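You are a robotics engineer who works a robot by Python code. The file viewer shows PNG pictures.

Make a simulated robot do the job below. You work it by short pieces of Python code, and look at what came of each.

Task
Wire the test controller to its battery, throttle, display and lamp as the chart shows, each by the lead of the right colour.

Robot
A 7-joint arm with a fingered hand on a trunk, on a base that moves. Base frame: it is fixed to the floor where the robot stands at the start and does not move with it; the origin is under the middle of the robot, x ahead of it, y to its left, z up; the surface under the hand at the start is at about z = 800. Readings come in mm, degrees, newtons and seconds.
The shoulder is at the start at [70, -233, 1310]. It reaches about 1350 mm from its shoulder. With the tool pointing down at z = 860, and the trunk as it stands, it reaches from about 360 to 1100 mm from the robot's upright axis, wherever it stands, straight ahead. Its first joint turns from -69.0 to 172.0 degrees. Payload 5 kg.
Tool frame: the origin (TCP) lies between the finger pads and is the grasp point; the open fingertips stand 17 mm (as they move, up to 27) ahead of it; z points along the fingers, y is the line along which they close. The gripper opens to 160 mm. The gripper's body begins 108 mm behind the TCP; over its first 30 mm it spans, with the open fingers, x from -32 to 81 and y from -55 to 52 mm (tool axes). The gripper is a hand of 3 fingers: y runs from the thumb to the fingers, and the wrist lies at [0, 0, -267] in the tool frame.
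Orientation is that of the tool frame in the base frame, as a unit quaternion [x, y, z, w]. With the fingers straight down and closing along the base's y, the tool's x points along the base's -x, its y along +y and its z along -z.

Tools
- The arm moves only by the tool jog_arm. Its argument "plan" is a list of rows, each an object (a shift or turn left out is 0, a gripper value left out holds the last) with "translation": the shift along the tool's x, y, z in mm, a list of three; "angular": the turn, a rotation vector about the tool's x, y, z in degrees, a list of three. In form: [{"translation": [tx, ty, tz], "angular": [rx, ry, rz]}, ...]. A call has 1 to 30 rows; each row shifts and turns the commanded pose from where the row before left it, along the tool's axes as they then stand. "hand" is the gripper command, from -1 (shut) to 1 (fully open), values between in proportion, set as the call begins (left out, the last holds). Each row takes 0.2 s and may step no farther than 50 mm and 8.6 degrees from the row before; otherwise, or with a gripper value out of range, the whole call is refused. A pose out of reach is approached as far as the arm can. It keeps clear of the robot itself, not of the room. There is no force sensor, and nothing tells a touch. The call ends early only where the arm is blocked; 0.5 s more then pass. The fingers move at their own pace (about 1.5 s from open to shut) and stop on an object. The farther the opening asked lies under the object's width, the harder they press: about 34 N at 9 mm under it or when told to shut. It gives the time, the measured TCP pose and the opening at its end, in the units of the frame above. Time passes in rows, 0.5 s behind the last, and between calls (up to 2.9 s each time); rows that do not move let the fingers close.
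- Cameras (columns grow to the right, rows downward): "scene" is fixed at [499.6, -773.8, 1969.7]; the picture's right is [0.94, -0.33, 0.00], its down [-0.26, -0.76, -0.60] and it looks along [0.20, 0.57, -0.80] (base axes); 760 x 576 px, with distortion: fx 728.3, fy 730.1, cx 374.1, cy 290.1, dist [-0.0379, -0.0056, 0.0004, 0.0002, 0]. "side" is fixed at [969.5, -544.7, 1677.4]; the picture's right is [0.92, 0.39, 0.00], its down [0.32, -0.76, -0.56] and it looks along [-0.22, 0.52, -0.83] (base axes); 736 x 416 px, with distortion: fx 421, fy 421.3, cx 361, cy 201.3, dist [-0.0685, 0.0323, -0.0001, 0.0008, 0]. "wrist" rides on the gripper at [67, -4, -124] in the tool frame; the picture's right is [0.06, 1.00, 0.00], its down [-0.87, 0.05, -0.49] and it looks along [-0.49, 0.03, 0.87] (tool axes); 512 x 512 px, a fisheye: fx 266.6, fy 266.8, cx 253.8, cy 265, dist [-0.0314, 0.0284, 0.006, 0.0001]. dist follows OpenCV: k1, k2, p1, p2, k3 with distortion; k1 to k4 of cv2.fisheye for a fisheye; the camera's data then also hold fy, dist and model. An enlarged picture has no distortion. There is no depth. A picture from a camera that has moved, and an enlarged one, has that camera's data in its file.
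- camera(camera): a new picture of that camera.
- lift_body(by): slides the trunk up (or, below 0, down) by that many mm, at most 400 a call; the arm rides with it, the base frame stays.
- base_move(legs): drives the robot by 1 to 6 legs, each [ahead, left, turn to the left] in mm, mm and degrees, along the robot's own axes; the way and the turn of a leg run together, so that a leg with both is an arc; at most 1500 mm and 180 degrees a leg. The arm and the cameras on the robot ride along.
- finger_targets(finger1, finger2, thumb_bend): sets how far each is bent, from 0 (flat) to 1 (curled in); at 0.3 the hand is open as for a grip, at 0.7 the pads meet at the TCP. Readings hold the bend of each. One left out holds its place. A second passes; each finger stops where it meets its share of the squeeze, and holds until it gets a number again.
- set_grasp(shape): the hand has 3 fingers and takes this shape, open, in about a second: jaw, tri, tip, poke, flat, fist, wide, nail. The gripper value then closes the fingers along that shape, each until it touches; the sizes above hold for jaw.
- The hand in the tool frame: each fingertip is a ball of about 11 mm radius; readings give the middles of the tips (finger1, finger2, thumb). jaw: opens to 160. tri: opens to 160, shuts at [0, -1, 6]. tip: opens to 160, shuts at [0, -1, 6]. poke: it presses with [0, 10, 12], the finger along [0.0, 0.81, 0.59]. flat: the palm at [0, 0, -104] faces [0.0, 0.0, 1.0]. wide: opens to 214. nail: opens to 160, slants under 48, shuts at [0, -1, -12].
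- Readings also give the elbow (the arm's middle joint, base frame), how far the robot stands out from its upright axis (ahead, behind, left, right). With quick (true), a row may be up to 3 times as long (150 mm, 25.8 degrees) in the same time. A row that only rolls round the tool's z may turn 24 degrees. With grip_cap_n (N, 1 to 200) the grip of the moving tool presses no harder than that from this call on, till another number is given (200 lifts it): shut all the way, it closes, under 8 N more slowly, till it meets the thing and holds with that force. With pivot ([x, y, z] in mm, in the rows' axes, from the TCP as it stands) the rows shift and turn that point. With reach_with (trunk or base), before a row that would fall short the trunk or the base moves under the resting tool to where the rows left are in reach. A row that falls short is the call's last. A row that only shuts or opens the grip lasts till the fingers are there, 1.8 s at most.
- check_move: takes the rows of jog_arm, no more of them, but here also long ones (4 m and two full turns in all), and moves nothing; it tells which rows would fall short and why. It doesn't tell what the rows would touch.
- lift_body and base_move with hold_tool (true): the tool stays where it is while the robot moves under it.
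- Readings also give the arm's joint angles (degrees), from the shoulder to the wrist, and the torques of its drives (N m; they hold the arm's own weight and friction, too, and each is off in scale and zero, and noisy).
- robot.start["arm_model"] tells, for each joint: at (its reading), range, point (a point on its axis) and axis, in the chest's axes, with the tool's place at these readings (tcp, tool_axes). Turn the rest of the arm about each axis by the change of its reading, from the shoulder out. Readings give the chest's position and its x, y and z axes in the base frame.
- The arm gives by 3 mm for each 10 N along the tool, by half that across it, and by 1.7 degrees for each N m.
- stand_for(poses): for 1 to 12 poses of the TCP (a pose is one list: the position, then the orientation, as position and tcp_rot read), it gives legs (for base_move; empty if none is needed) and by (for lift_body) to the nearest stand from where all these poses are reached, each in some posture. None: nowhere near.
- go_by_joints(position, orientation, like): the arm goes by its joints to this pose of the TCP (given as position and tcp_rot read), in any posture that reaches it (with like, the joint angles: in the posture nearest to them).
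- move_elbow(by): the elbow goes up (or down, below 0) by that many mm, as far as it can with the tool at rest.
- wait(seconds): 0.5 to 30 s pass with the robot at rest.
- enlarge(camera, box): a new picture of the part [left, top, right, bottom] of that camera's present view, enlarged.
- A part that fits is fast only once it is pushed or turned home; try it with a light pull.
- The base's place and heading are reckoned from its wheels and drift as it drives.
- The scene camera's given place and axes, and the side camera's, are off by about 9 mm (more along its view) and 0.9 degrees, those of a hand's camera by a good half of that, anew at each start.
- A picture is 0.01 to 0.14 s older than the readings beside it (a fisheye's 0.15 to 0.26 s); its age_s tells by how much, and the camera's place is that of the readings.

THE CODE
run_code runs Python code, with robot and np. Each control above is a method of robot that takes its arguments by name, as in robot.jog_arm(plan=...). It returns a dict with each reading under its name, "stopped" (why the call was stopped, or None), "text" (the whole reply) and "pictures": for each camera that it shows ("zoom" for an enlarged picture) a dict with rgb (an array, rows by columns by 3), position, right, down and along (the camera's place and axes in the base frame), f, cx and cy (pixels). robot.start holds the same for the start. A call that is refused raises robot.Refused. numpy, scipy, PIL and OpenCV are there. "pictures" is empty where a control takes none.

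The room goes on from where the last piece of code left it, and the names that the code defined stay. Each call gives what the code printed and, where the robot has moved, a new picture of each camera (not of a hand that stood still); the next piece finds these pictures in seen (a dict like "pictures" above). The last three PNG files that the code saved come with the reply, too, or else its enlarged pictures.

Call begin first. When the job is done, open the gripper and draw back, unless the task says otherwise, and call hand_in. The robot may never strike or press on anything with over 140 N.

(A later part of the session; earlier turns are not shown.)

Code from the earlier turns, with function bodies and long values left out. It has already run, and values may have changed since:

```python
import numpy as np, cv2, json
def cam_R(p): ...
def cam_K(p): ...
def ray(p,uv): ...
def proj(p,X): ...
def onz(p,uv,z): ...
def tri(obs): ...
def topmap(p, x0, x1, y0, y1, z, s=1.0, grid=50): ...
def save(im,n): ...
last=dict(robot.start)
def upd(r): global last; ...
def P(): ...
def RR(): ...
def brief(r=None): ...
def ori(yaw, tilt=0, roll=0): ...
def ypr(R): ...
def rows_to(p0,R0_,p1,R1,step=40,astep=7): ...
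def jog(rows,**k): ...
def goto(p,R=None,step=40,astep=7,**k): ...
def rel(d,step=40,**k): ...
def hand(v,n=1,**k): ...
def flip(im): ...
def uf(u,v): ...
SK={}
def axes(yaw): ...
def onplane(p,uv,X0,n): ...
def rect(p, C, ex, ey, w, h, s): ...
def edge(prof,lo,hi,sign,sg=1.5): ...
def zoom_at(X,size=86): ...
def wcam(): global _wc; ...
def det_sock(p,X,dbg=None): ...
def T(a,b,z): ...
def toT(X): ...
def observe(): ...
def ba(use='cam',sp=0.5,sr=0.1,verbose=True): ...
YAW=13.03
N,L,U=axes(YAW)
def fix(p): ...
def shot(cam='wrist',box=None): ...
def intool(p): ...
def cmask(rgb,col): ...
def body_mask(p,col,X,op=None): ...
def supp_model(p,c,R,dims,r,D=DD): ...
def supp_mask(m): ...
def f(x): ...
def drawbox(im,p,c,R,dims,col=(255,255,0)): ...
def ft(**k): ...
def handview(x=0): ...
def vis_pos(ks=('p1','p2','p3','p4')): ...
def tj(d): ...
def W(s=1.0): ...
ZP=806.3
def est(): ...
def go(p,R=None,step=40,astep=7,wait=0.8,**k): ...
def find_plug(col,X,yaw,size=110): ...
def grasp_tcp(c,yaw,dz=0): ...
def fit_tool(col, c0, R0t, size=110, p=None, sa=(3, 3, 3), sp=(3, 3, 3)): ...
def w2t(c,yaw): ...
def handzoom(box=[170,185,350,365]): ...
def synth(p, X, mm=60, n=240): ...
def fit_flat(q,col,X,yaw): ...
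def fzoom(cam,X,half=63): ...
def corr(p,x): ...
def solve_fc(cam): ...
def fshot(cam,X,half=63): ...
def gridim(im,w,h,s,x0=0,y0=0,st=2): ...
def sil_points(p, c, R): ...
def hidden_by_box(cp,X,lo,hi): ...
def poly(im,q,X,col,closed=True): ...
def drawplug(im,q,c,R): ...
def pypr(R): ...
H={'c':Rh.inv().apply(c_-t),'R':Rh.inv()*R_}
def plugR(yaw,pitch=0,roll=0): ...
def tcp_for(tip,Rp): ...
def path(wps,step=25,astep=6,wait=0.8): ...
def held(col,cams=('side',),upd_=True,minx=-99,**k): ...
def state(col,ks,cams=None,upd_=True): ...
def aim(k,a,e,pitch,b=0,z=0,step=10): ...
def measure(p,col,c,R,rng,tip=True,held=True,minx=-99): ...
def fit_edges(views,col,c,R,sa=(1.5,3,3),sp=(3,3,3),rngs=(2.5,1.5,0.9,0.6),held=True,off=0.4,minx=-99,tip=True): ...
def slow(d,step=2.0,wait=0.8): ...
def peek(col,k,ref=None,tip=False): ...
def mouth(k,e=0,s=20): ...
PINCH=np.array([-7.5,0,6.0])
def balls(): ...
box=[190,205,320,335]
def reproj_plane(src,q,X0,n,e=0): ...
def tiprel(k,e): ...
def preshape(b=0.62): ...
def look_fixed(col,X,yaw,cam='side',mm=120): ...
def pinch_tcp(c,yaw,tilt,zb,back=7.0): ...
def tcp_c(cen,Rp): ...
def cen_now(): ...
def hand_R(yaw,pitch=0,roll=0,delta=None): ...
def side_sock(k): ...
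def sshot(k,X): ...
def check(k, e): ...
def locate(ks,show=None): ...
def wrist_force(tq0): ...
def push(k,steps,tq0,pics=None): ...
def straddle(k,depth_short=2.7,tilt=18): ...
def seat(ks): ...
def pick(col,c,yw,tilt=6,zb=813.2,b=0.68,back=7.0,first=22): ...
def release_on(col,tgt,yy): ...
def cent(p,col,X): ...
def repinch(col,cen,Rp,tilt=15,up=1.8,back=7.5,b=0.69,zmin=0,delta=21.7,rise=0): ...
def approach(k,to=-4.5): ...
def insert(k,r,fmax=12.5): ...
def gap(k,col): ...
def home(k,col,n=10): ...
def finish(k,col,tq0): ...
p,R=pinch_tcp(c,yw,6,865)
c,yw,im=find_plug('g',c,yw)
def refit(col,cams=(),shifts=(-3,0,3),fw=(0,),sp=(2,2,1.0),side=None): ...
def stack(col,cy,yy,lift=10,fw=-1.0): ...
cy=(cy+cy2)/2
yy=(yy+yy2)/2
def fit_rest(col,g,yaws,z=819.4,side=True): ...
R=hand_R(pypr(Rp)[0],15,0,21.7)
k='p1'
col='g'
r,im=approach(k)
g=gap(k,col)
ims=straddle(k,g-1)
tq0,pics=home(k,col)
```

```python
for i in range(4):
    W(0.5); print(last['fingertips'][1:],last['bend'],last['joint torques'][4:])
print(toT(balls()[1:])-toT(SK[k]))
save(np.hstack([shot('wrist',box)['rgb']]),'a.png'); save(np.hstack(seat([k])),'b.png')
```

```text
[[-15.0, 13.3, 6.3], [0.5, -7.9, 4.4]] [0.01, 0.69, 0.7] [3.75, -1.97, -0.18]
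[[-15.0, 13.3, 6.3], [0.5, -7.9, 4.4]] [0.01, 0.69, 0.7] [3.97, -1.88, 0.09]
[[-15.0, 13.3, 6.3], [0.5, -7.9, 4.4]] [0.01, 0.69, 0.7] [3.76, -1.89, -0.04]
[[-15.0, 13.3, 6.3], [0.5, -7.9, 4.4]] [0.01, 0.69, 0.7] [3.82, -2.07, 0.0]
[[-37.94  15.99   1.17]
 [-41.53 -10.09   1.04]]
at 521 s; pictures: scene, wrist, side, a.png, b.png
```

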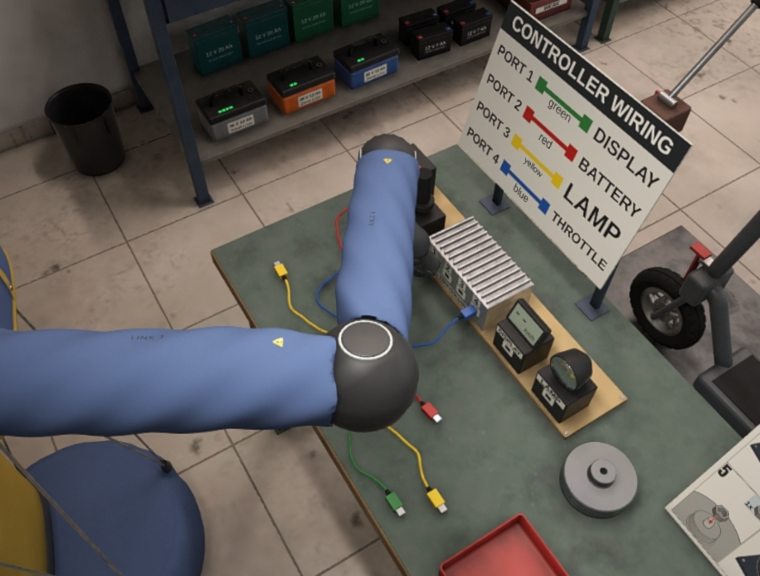

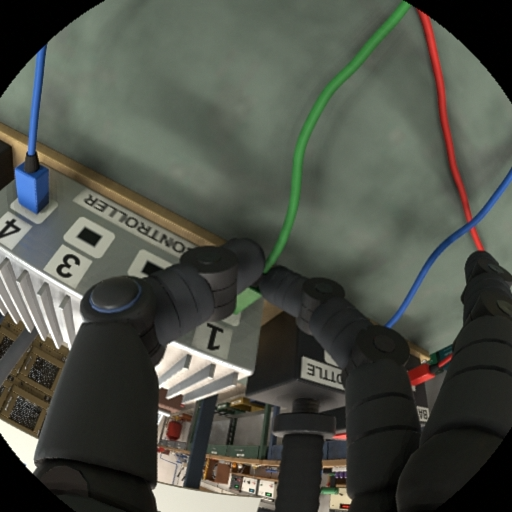

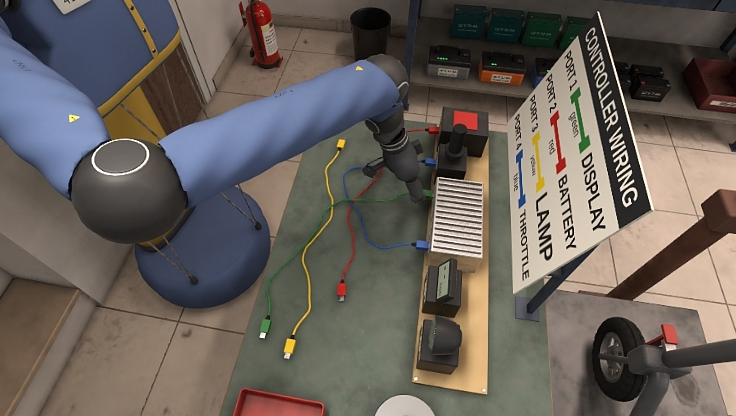

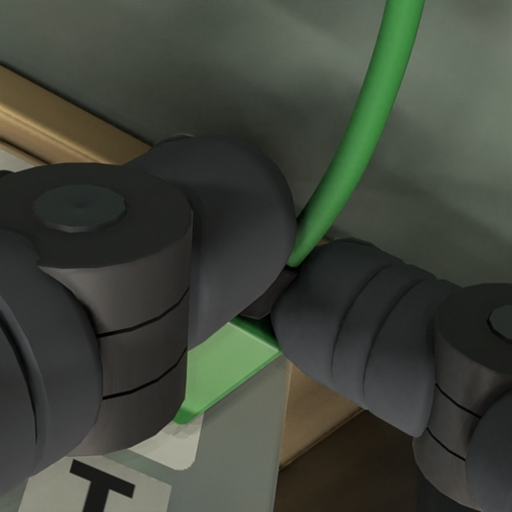

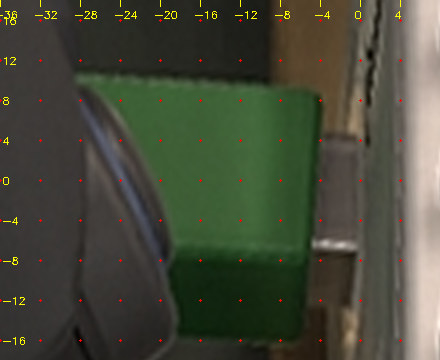

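```python
slow(-2.5*L,1.5); print(toT(balls()[1:])-toT(SK[k]),last['joint torques'][4:],'F',wrist_force(tq0))
ims=seat([k])
for i in range(2):
    push(k,[1.5],tq0); print(toT(balls()[1:])-toT(SK[k])); ims+=seat([k])
save(np.hstack(ims),'b.png'); save(shot('wrist',box)['rgb'],'a.png')
```

```text
[[-36.94  12.54   1.07]
 [-39.42 -13.44   0.11]] [2.08, -1.83, -0.07] F 6.312940962337945
step 1.5 tip(nominal) [10.89 -0.63 -0.89] F~6.6 tq [2.38, -1.8, 0.03] tips [[-14.6, 12.0, 6.4], [-0.5, -9.4, 2.6]]
[[-37.56  12.76   0.22]
 [-40.41 -12.91   2.25]]
step 1.5 tip(nominal) [12.67 -0.62 -0.67] F~8.1 tq [2.58, -2.13, 0.07] tips [[-15.3, 12.3, 6.9], [-0.2, -8.2, 3.1]]
[[-35.2   13.32   0.16]
 [-39.26 -12.04   1.81]]
at 526 s; pictures: scene, wrist, side, b.png, a.png
```

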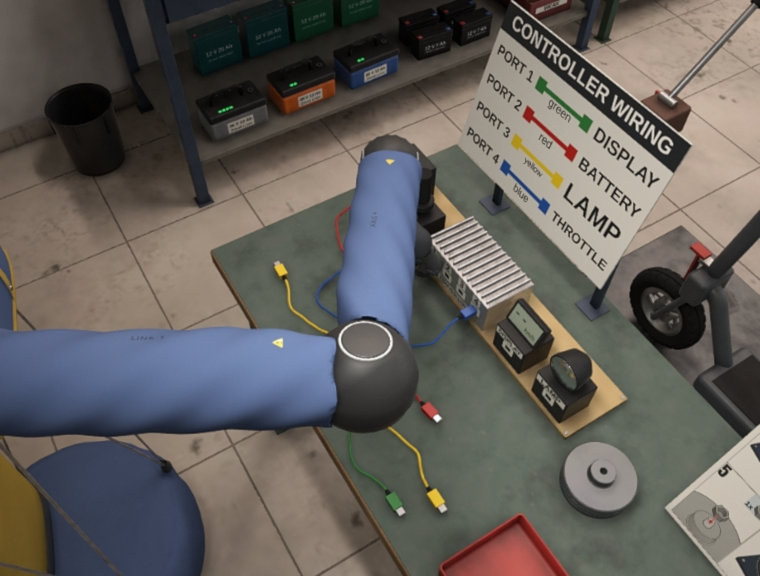

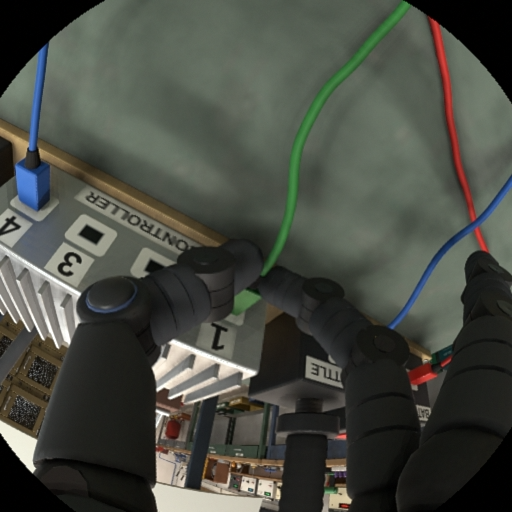

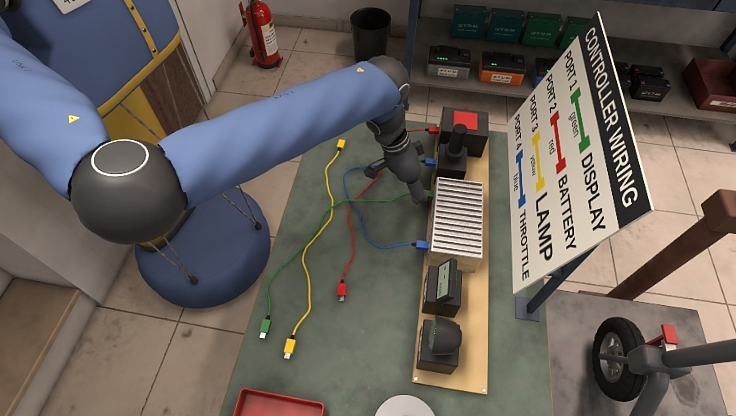

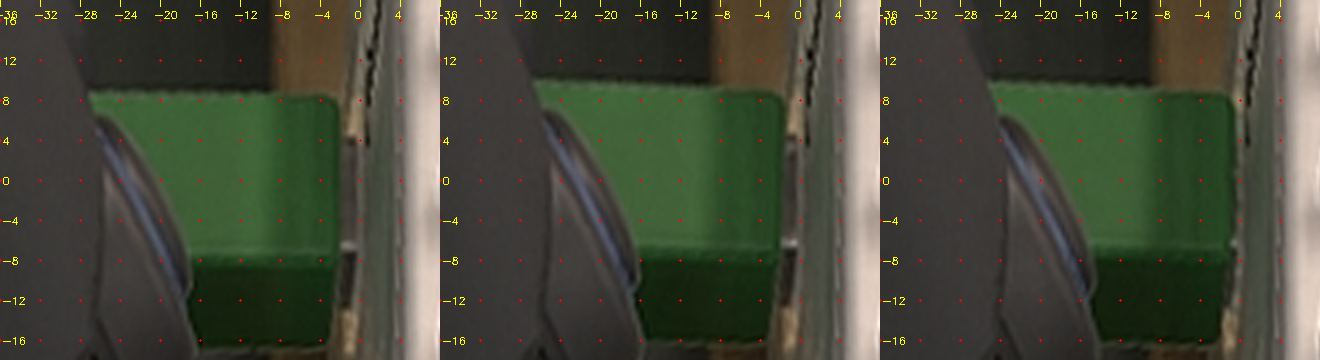

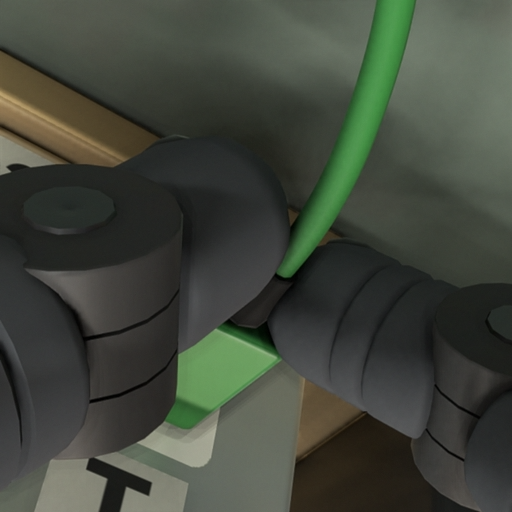

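```python
im=finish(k,col,tq0); brief(); print('gap',gap(k,col))
save(np.hstack([im]+seat(['p4','thr','bat'])),'b.png')
```

```text
step 1.5 tip(nominal) [14.36 -0.83 -1.33] F~12.5 tq [3.83, -2.7, 0.02] tips [[-14.8, 13.3, 6.9], [-0.2, -8.2, 3.1]]
gap 0.1460110994211925
t 529.5 pos [860.2, 40.0, 854.5] ypr [42.86 16.89 -7.17] w 134.0 bend [0.01, 0.66, 0.66] tips [[15.1, 125.7, -16.5], [-15.2, 18.6, 6.7], [-1.1, -20.6, 4.7]] stop None
t 533.7 pos [816.5, 29.8, 907.5] ypr [42.87 16.85 -7.28] w 133.4 bend [0.01, 0.66, 0.66] tips [[15.1, 125.7, -16.5], [-15.2, 18.6, 6.7], [-0.2, -19.8, 4.8]] stop None
gap 0.14332927488004235
at 534 s; pictures: scene, wrist, side, b.png
```

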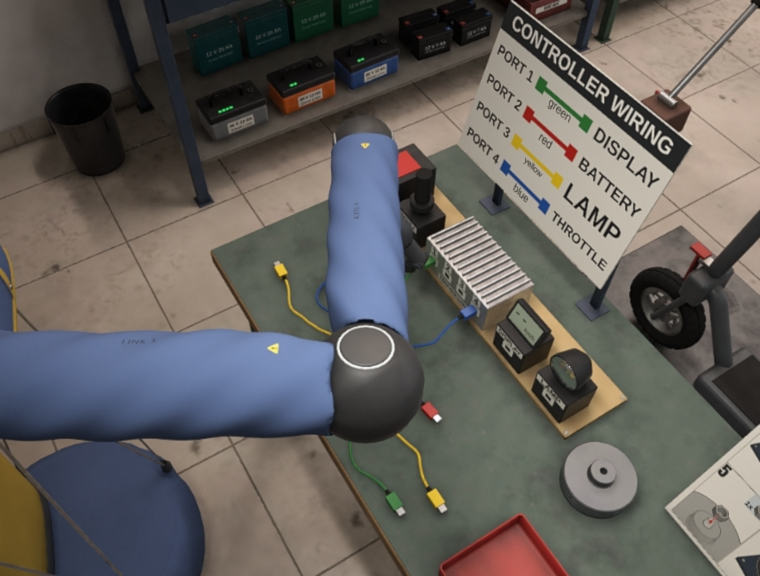

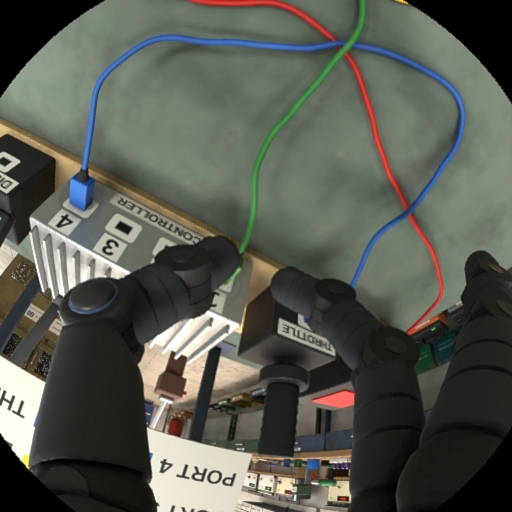

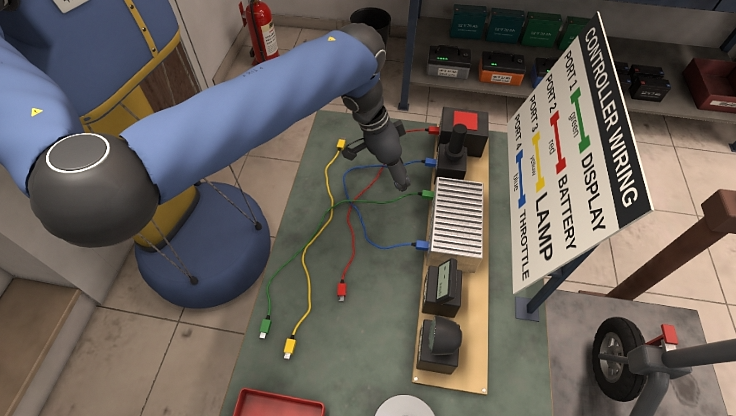

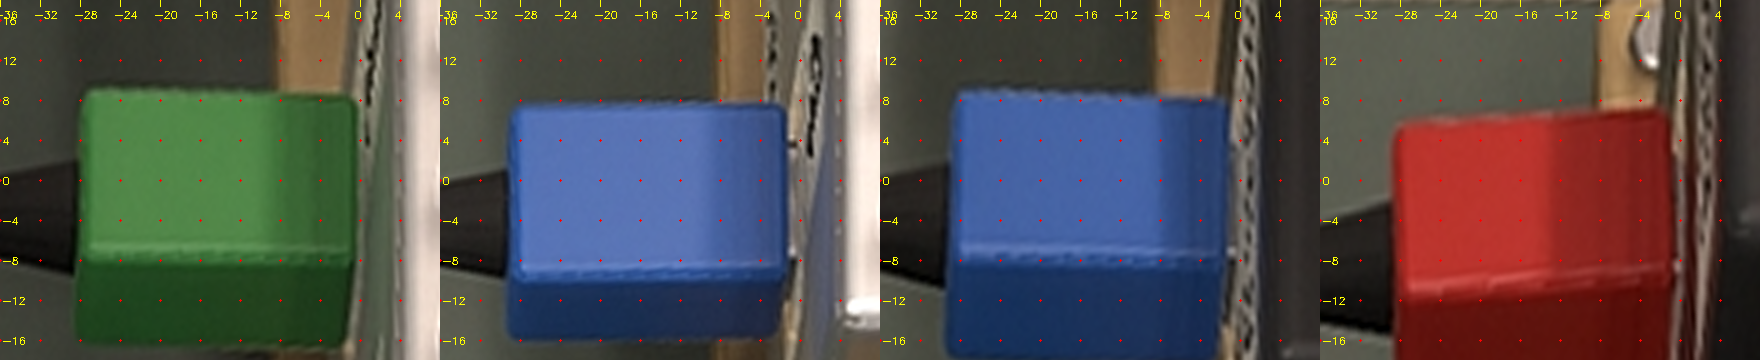

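```python
def grab_seated(k,g=0.5,tilt=22,back=9.5,delta=21.7,b=0.69,op=0.64):
    R=hand_R(YAW,tilt,0,delta); cen=SK[k]-(14+g)*N; pc=cen-back*N-0.5*L+1.0*U
    ft(finger2=op,thumb_bend=op)
    go(pc-R.apply(PINCH)+22*U-12*N,R,step=10,astep=4,wait=0.5)
    go(pc-R.apply(PINCH),R,step=4)
    e=locate([k]); t,Rh=est(); slow(pc-e-(t+Rh.apply(PINCH)))
    t,Rh=est(); H.update(c=Rh.inv().apply(cen-t),R=Rh.inv()*plugR(YAW))
    print(toT(balls()[1:])-toT(SK[k]),last['joint torques'][4:])
    ims=[shot('wrist',box)['rgb']]
    ft(finger2=0.66,thumb_bend=0.66); ft(finger2=b,thumb_bend=b); W(0.6); print(toT(balls()[1:])-toT(SK[k]),last['joint torques'][4:]); ims.append(shot('wrist',box)['rgb'])
    return ims
ims=grab_seated('p1',0.2); print('gap',gap(k,col))
save(np.hstack(ims),'a.png')
```

```text
p1 BAD hole -0.22 -1.16 bezel 0.25 0.10
[[-23.58  23.19  -0.31]
 [-20.79 -24.82   1.59]] [1.6, -0.29, -0.12]
[[-20.44  17.68   0.13]
 [-24.23 -16.94   0.2 ]] [1.48, 0.06, 0.02]
gap 0.14688085269982498
at 543 s; pictures: scene, wrist, side, a.png
```

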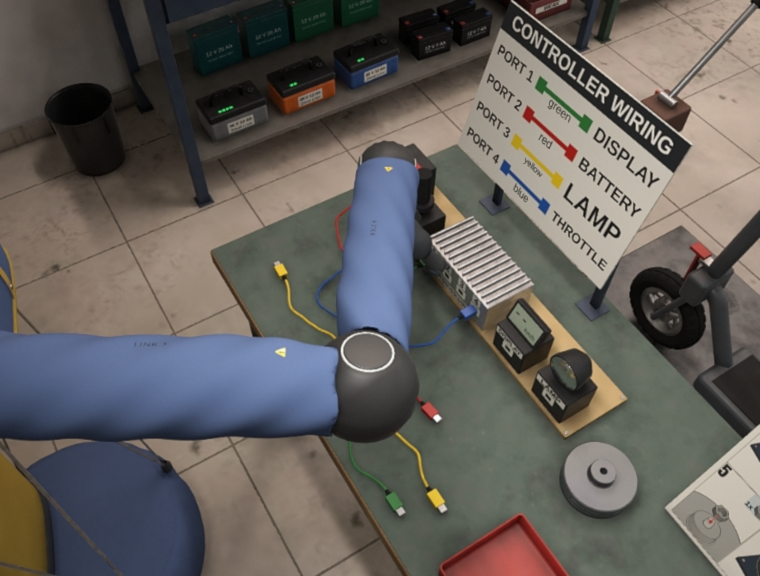

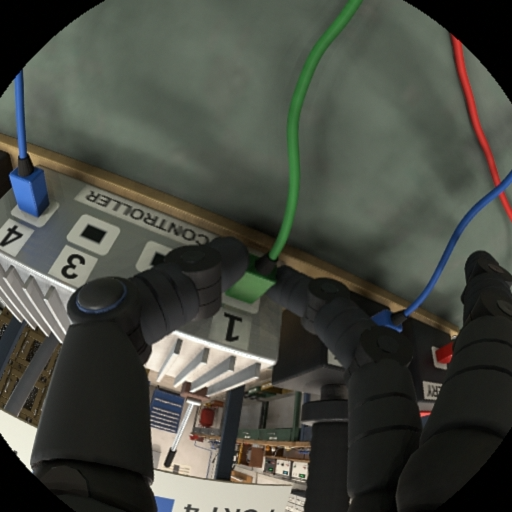

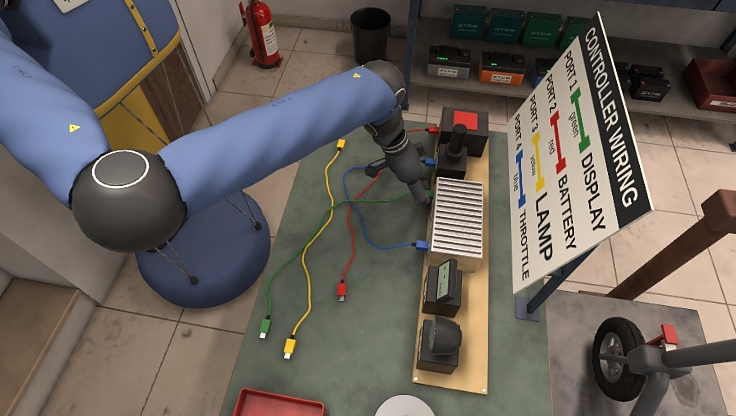

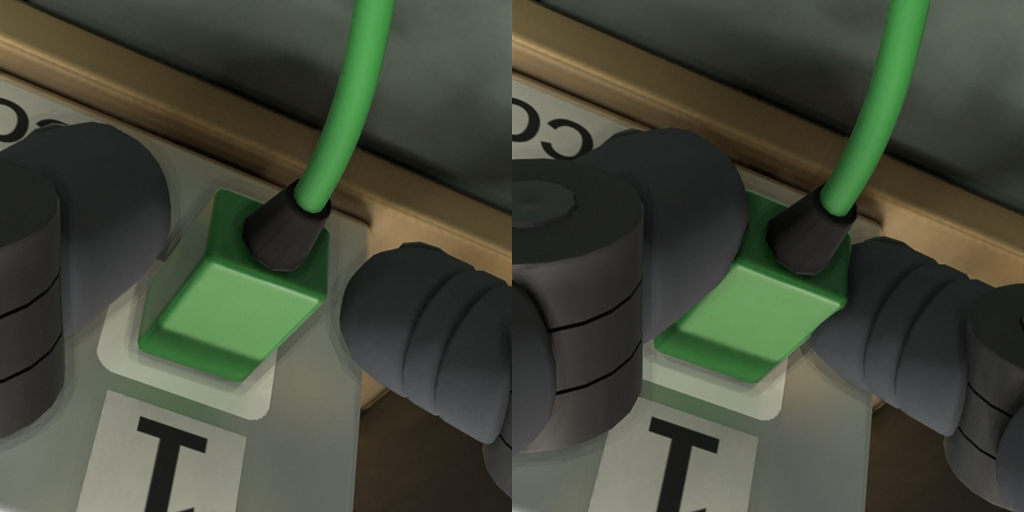

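```python
def mtq(n=3):
    a=[]
    for i in range(n): W(0.5); a.append(last['joint torques'])
    return np.mean(a,0)
tq0=mtq()
for i in range(5):
    slow(-1.0*N,1,0.5); tq=mtq(2); F=np.hypot(*(tq[4:6]-tq0[4:6]))/0.27; g=gap(k,col)
    print(i,'F %.1f'%F,'gap %.2f'%g,(toT(balls()[1:])-toT(SK[k])).round(1).tolist(),(tq-tq0).round(2))
    if F>4.5 or g>2.0: break
save(shot('wrist',box)['rgb'],'a.png')
```

```text
0 F 3.0 gap 0.10 [[-21.4, 17.1, 0.1], [-24.6, -17.0, 0.6]] [-2.08 -0.33  0.12  0.41 -0.74  0.33 -0.12]
1 F 5.7 gap 0.06 [[-20.9, 16.5, 0.2], [-24.1, -17.6, 0.7]] [-3.3   1.21 -0.91  0.87 -1.43  0.56  0.06]
at 549 s; pictures: scene, wrist, side, a.png
```

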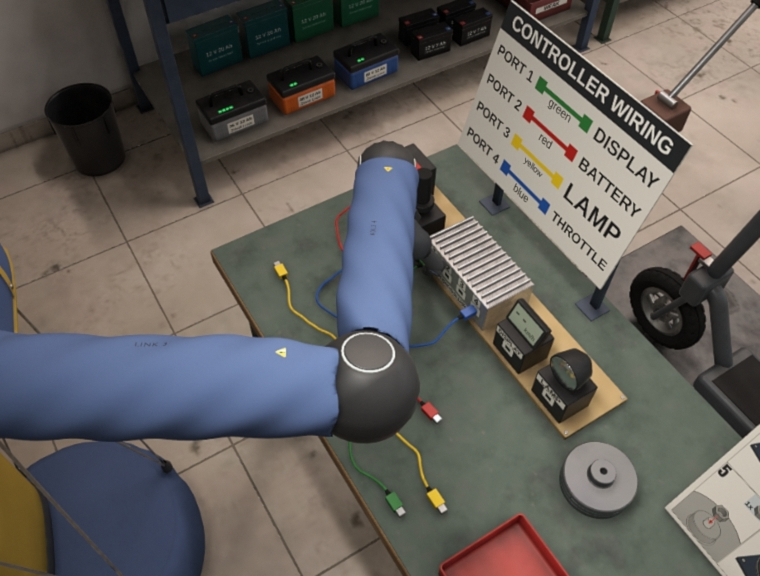

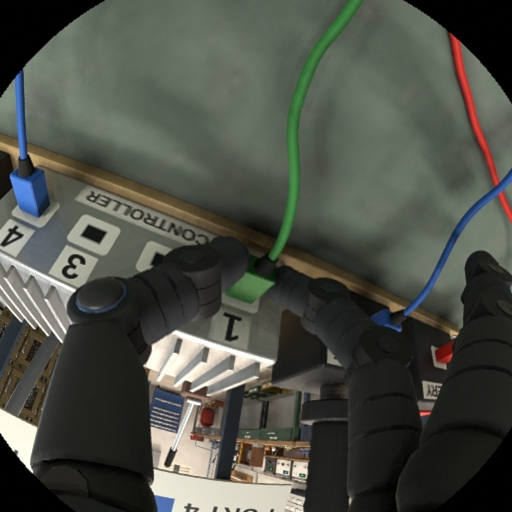

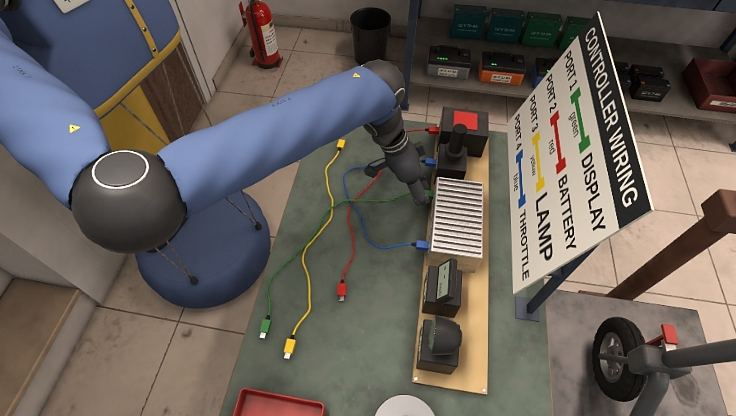

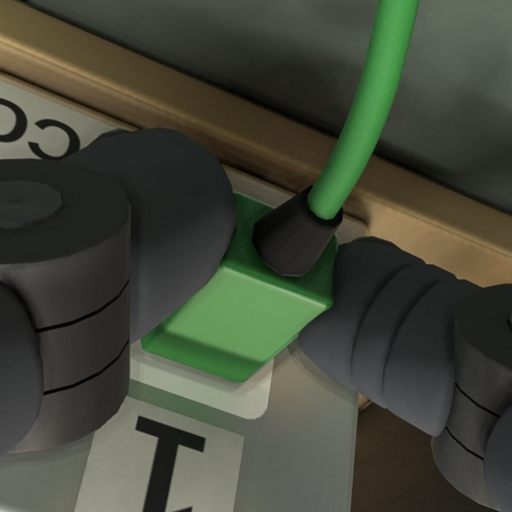

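```python
slow(2*N,1,0.5); ft(finger2=0.645,thumb_bend=0.645); brief()
slow(-6*N+22*U,4,0.5); slow(-20*N+25*U,12); print('gap',gap('p1','g'))
t,Rh=est(); go(t-138*L,None,step=20)
k='p4'; col='b'; print('gap',gap(k,col))
ims=grab_seated('p4',1.0); print('gap',gap(k,col))
save(np.hstack(ims),'a.png')
```

```text
t 551.5 pos [870.1, 46.6, 851.9] ypr [36.64 21.22 -6.85] w 138.0 bend [0.01, 0.64, 0.64] tips [[15.1, 125.7, -16.5], [-15.3, 23.3, 6.8], [0.0, -25.2, 5.2]] stop None
gap 0.4986287209657898
gap 0.7861765304047496
   p4 ok hole 0.08 -1.17 bezel 0.03 -0.13
[[-25.61  23.68   2.49]
 [-21.9  -25.48   2.42]] [1.97, -0.12, 0.08]
[[-22.78  19.44   1.21]
 [-25.65 -15.56   3.13]] [1.51, -0.39, -0.14]
gap 1.0487652829573793
at 568 s; pictures: scene, wrist, side, a.png
```

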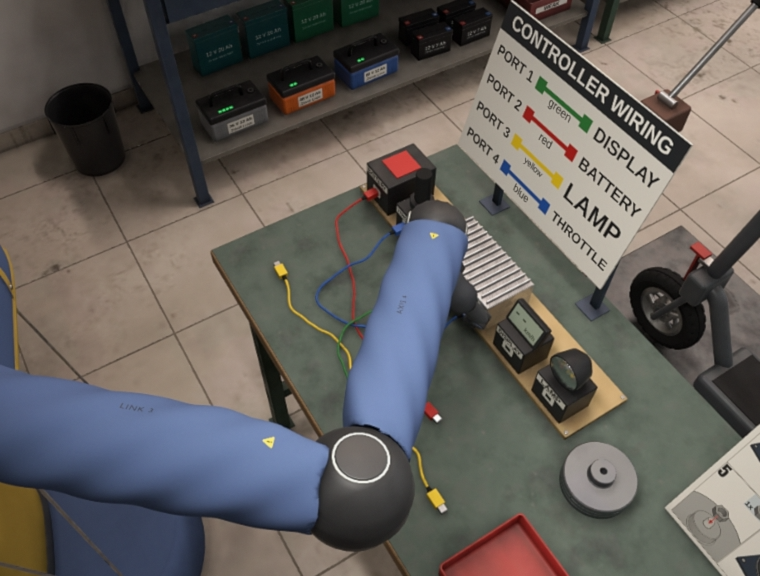

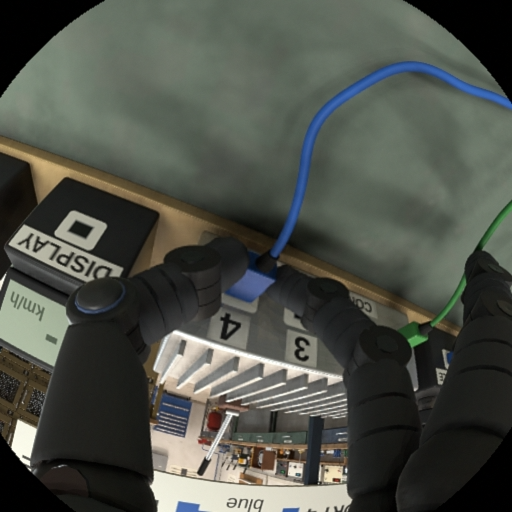

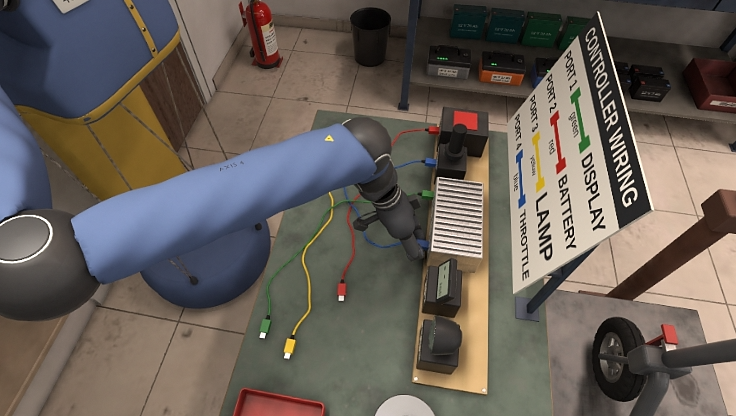

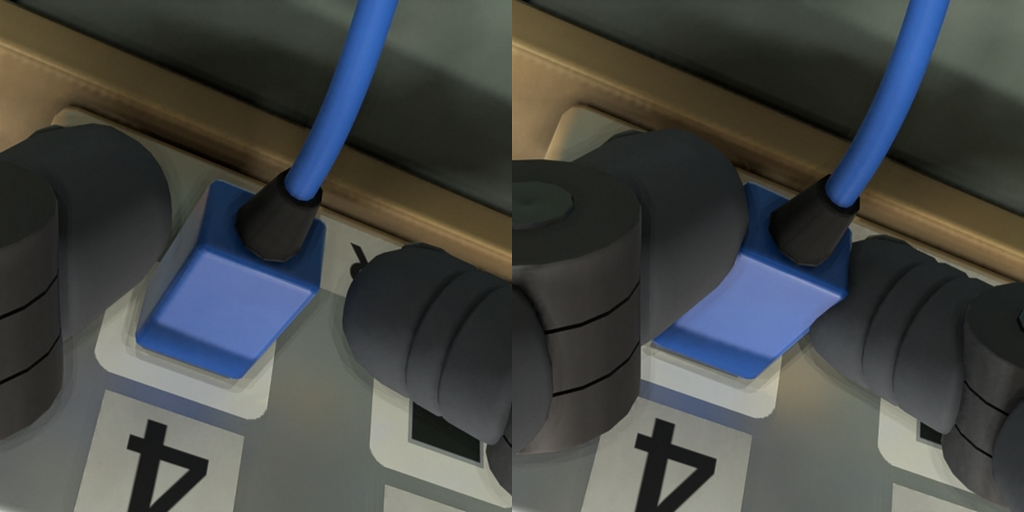

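```python
def pulltest(k,col,n=4,Fm=4.5,push_=True):
    tq0=mtq(); s=0
    for i in range(n):
        slow(-1.0*N,1,0.5); s+=1; tq=mtq(2); F=np.hypot(*(tq[4:6]-tq0[4:6]))/0.27; g=gap(k,col)
        print('pull',i,'F %.1f'%F,'gap %.2f'%g,(toT(balls()[1:])-toT(SK[k])).round(1).tolist(),(tq-tq0).round(2)[4:])
        if F>Fm or g>2.0: break
    slow(s*N,1,0.5)
    if push_:
        s=0
        for i in range(5):
            slow(1.2*N,1.2,0.5); s+=1.2; tq=mtq(2); F=np.hypot(*(tq[4:6]-tq0[4:6]))/0.27; g=gap(k,col)
            print('push',i,'F %.1f'%F,'gap %.2f'%g,(toT(balls()[1:])-toT(SK[k])).round(1).tolist(),(tq-tq0).round(2)[4:])
            if F>12: break
        slow(-min(s,3)*N,1.5,0.5)
pulltest(k,col)
save(shot('wrist',box)['rgb'],'a.png')
```

```text
pull 0 F 2.7 gap 0.97 [[-22.2, 17.5, 1.2], [-25.2, -17.5, 2.6]] [-0.56  0.44 -0.2 ]
pull 1 F 5.2 gap 1.07 [[-22.8, 17.9, 0.3], [-25.7, -17.1, 1.7]] [-0.99  1.    0.01]
push 0 F 5.8 gap 0.77 [[-22.3, 18.5, 1.8], [-25.5, -15.7, 3.2]] [ 1.53 -0.34 -0.23]
push 1 F 6.9 gap 0.70 [[-21.8, 18.1, 2.3], [-25.0, -16.1, 3.7]] [ 1.78 -0.58 -0.11]
push 2 F 11.7 gap 0.77 [[-21.1, 18.3, 1.3], [-24.3, -15.9, 2.8]] [ 3.04 -0.84 -0.19]
push 3 F 13.1 gap 0.62 [[-21.5, 17.9, 1.2], [-25.0, -15.6, 2.3]] [ 3.38 -1.05 -0.19]
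at 583 s; pictures: scene, wrist, side, a.png
```

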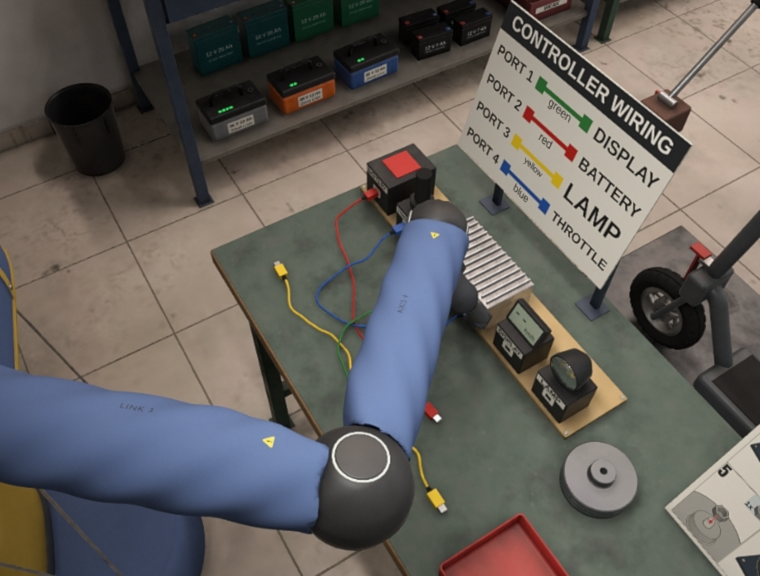

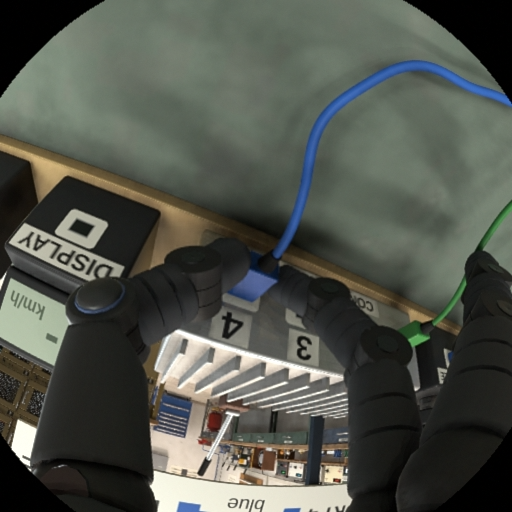

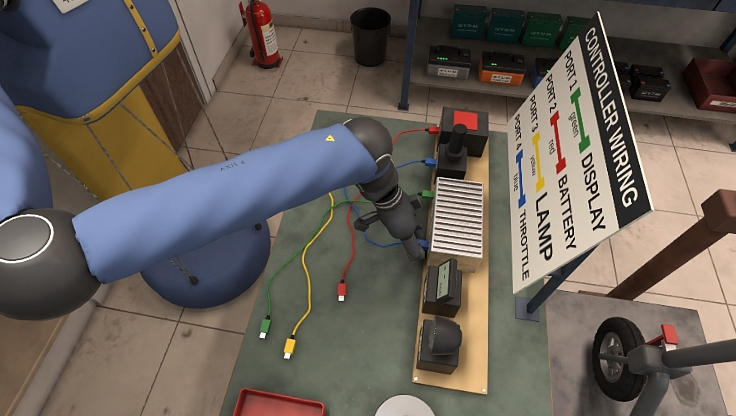

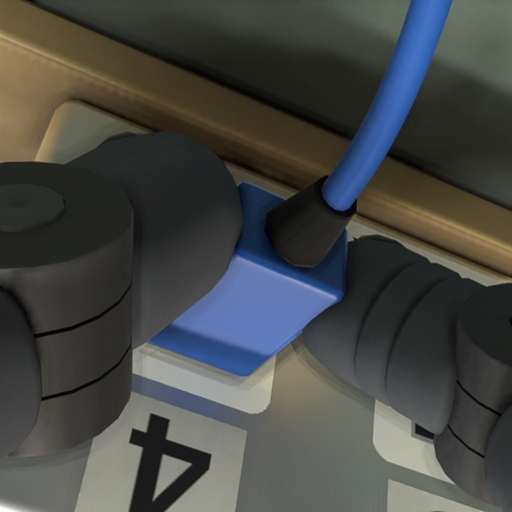

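```python
ft(finger2=0.645,thumb_bend=0.645); brief()
slow(-6*N+22*U,4,0.5); slow(-30*N+40*U,12)
col='y'
c,yw,im=look_fixed('y',cy,yy,'side'); save(im,'a.png')
preshape(0.62)
p,R=pinch_tcp(c,yw,6,865)
path([(T(-150,60,920),hand_R(45,12)),(T(-230,190,900),hand_R(85,8)),(p,R)],step=30,astep=7); brief()
c,yw,im=find_plug('y',c,yw); save(im,'b.png')
```

```text
t 584.5 pos [899.9, -87.5, 853.8] ypr [36.1  20.99 -6.79] w 137.2 bend [0.01, 0.64, 0.64] tips [[15.1, 125.7, -16.5], [-15.0, 22.2, 7.2], [-0.6, -23.9, 5.4]] stop None
Traceback (most recent call last):
  File "code104", line 4, in <module>
    c,yw,im=look_fixed('y',cy,yy,'side'); save(im,'a.png')
            ~~~~~~~~~~^^^^^^^^^^^^^^^^^^
  File "code47", line 8, in look_fixed
    x,res=fit_flat(q,col,X,y0)
          ~~~~~~~~^^^^^^^^^^^^
  File "code22", line 11, in fit_flat
    m=body_mask(q,col,X); h=supp_mask(m); ys,xs=np.nonzero(m); X1=onz(q,(xs.mean(),ys.mean()),ZP)
  File "code14", line 17, in body_mask
    i=min(c,key=lambda i:np.linalg.norm(cen[i]-uv))
ValueError: min() iterable argument is empty
at 589 s; pictures: scene, wrist, side, 1522_zoom.png
```

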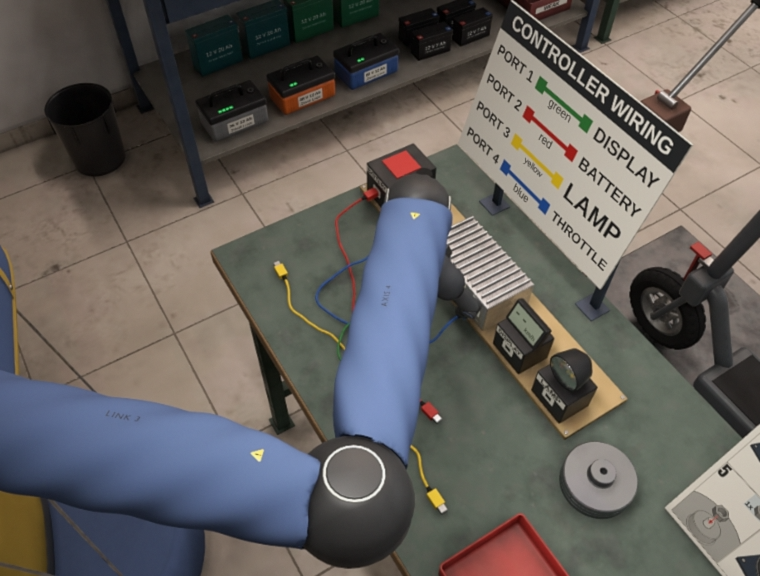

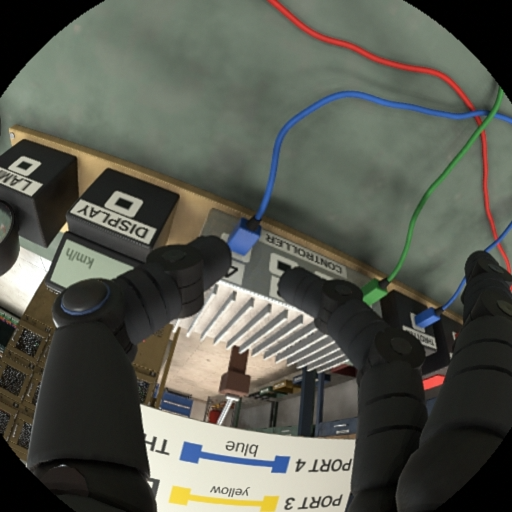

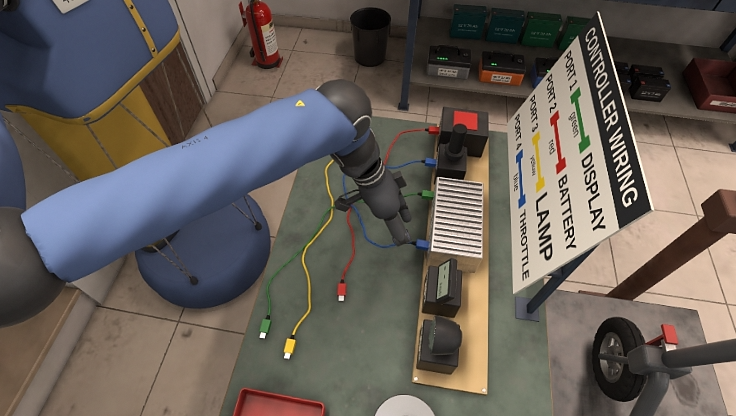

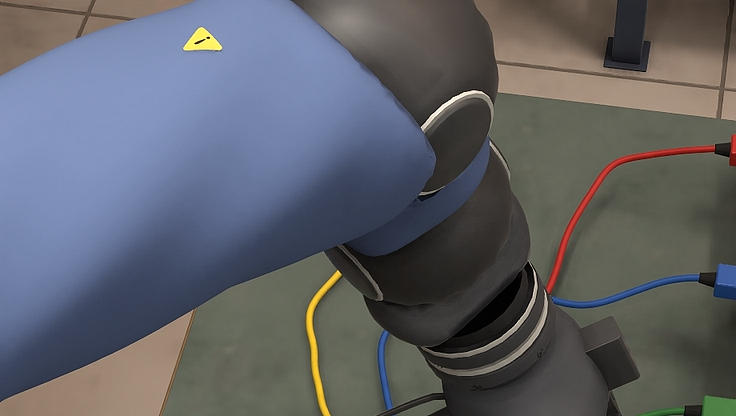

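```python
c,yw,im=look_fixed('y',cy,yy,'scene')
cr,yr,im2=look_fixed('r',T(-175,-175,ZP),-77,'side')
save(np.hstack([im,im2]),'a.png')
preshape(0.62)
p,R=pinch_tcp(c,yw,6,865)
path([(T(-150,60,920),hand_R(45,12)),(T(-230,190,900),hand_R(85,8)),(p,R)],step=30,astep=7); brief()
c,yw,im=find_plug('y',c,yw); save(im,'b.png')
```

```text
scene T [-259.13  229.78  806.3 ] yaw 99.0708338727326 res 0.4853360452822088
side T [-176.33 -185.4   806.3 ] yaw -69.31357320340446 res 0.44215923050780187
t 593.9 pos [615.0, 138.7, 870.0] ypr [121.42   6.09  -0.79] w 141.1 bend [0.01, 0.62, 0.62] tips [[15.1, 125.7, -16.5], [-14.9, 27.7, 7.2], [-0.1, -27.6, 5.4]] stop None
plug y [609.98 155.93 806.3 ] T [-260.12  231.49  806.3 ] yaw 98.4 res 1.43
at 594 s; pictures: scene, wrist, side, a.png, b.png
```

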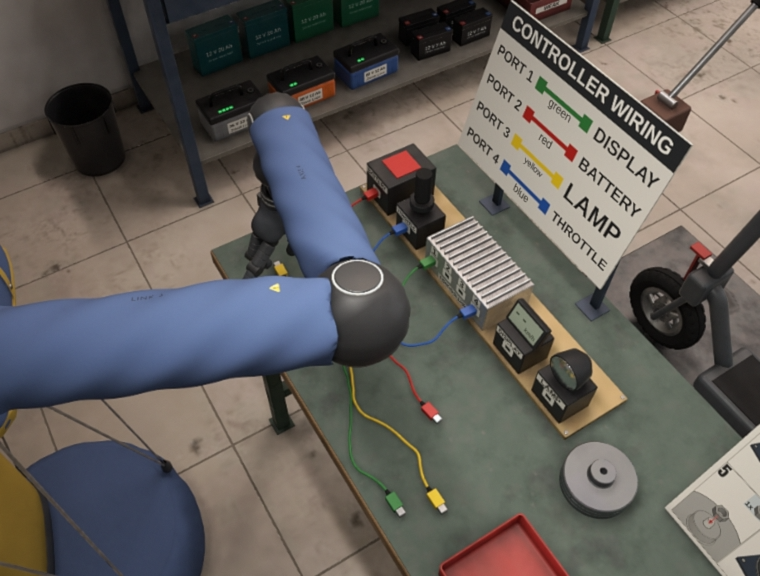

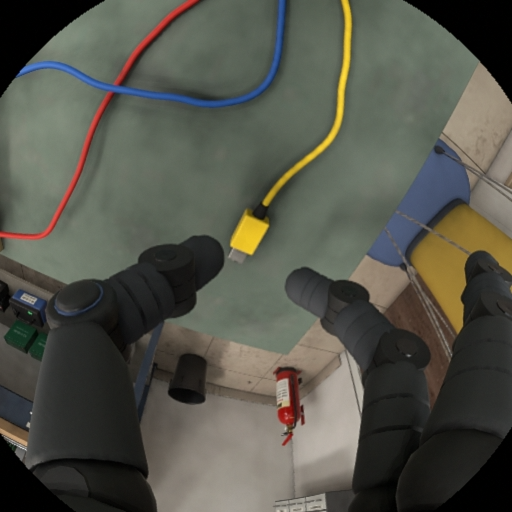

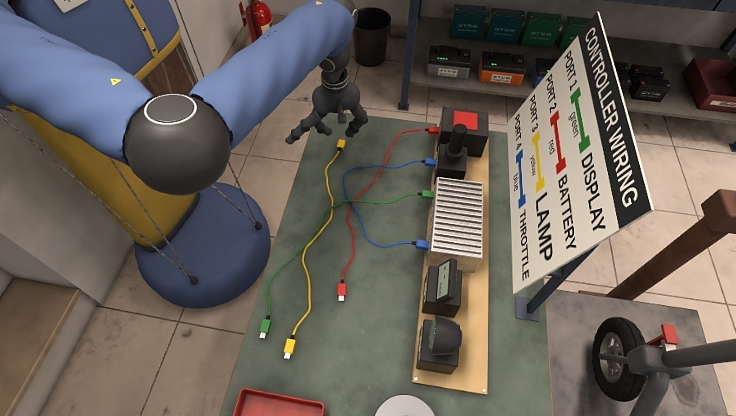

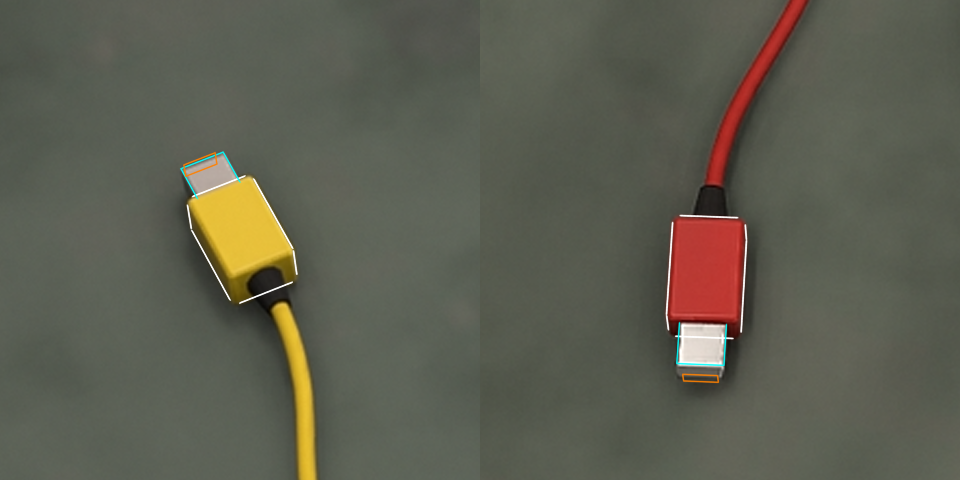

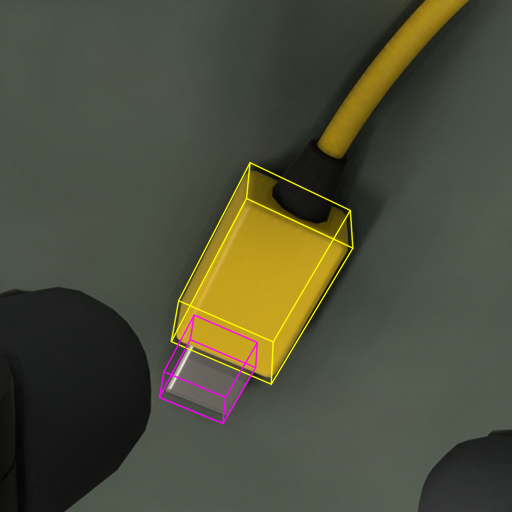

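```python
ims=pick('y',c,yw,b=0.683,first=18)
slow(12*U,3); brief()
c2,R2,im=refit('y',('side',))
save(np.hstack(ims),'a.png'); save(im,'b.png')
```

```text
plug y [610.73 154.72 806.3 ] T [-259.66  230.13  806.3 ] yaw 98.7 res 0.73
plug y [610.68 155.17 806.3 ] T [-259.61  230.58  806.3 ] yaw 98.7 res 1.43
balls z [832.28 815.62 814.67] tq [53.95, -5.27, 13.97, -2.01, 1.03, -0.1, -0.03]
balls z [833.34 814.74 814.88]
plug y [608.32 156.21 806.3 ] T [-261.67  232.13  806.3 ] yaw 98.2 res 3.07
t 603.5 pos [615.0, 141.8, 819.6] ypr [121.43   6.46  -0.98] w 134.4 bend [0.01, 0.7, 0.66] tips [[15.1, 125.7, -16.5], [-15.4, 11.3, 5.2], [0.1, -20.6, 4.9]] stop None
balls z [832.55 816.25 815.3 ] tq [50.98, -5.14, 10.73, -2.12, 0.8, 0.49, -0.08]
t 605.5 pos [614.6, 141.8, 830.1] ypr [121.35   6.5   -0.56] w 125.2 bend [0.01, 0.68, 0.7] tips [[15.1, 125.7, -16.5], [-14.5, 14.4, 7.3], [0.0, -12.0, 5.1]] stop None
held: cen [-258.86  228.22  813.02] ypr [101.09  -0.82   0.28] in tool [-9.36 -2.87 17.42] n 4 res 0.23
at 605 s; pictures: scene, wrist, side, a.png, b.png
```

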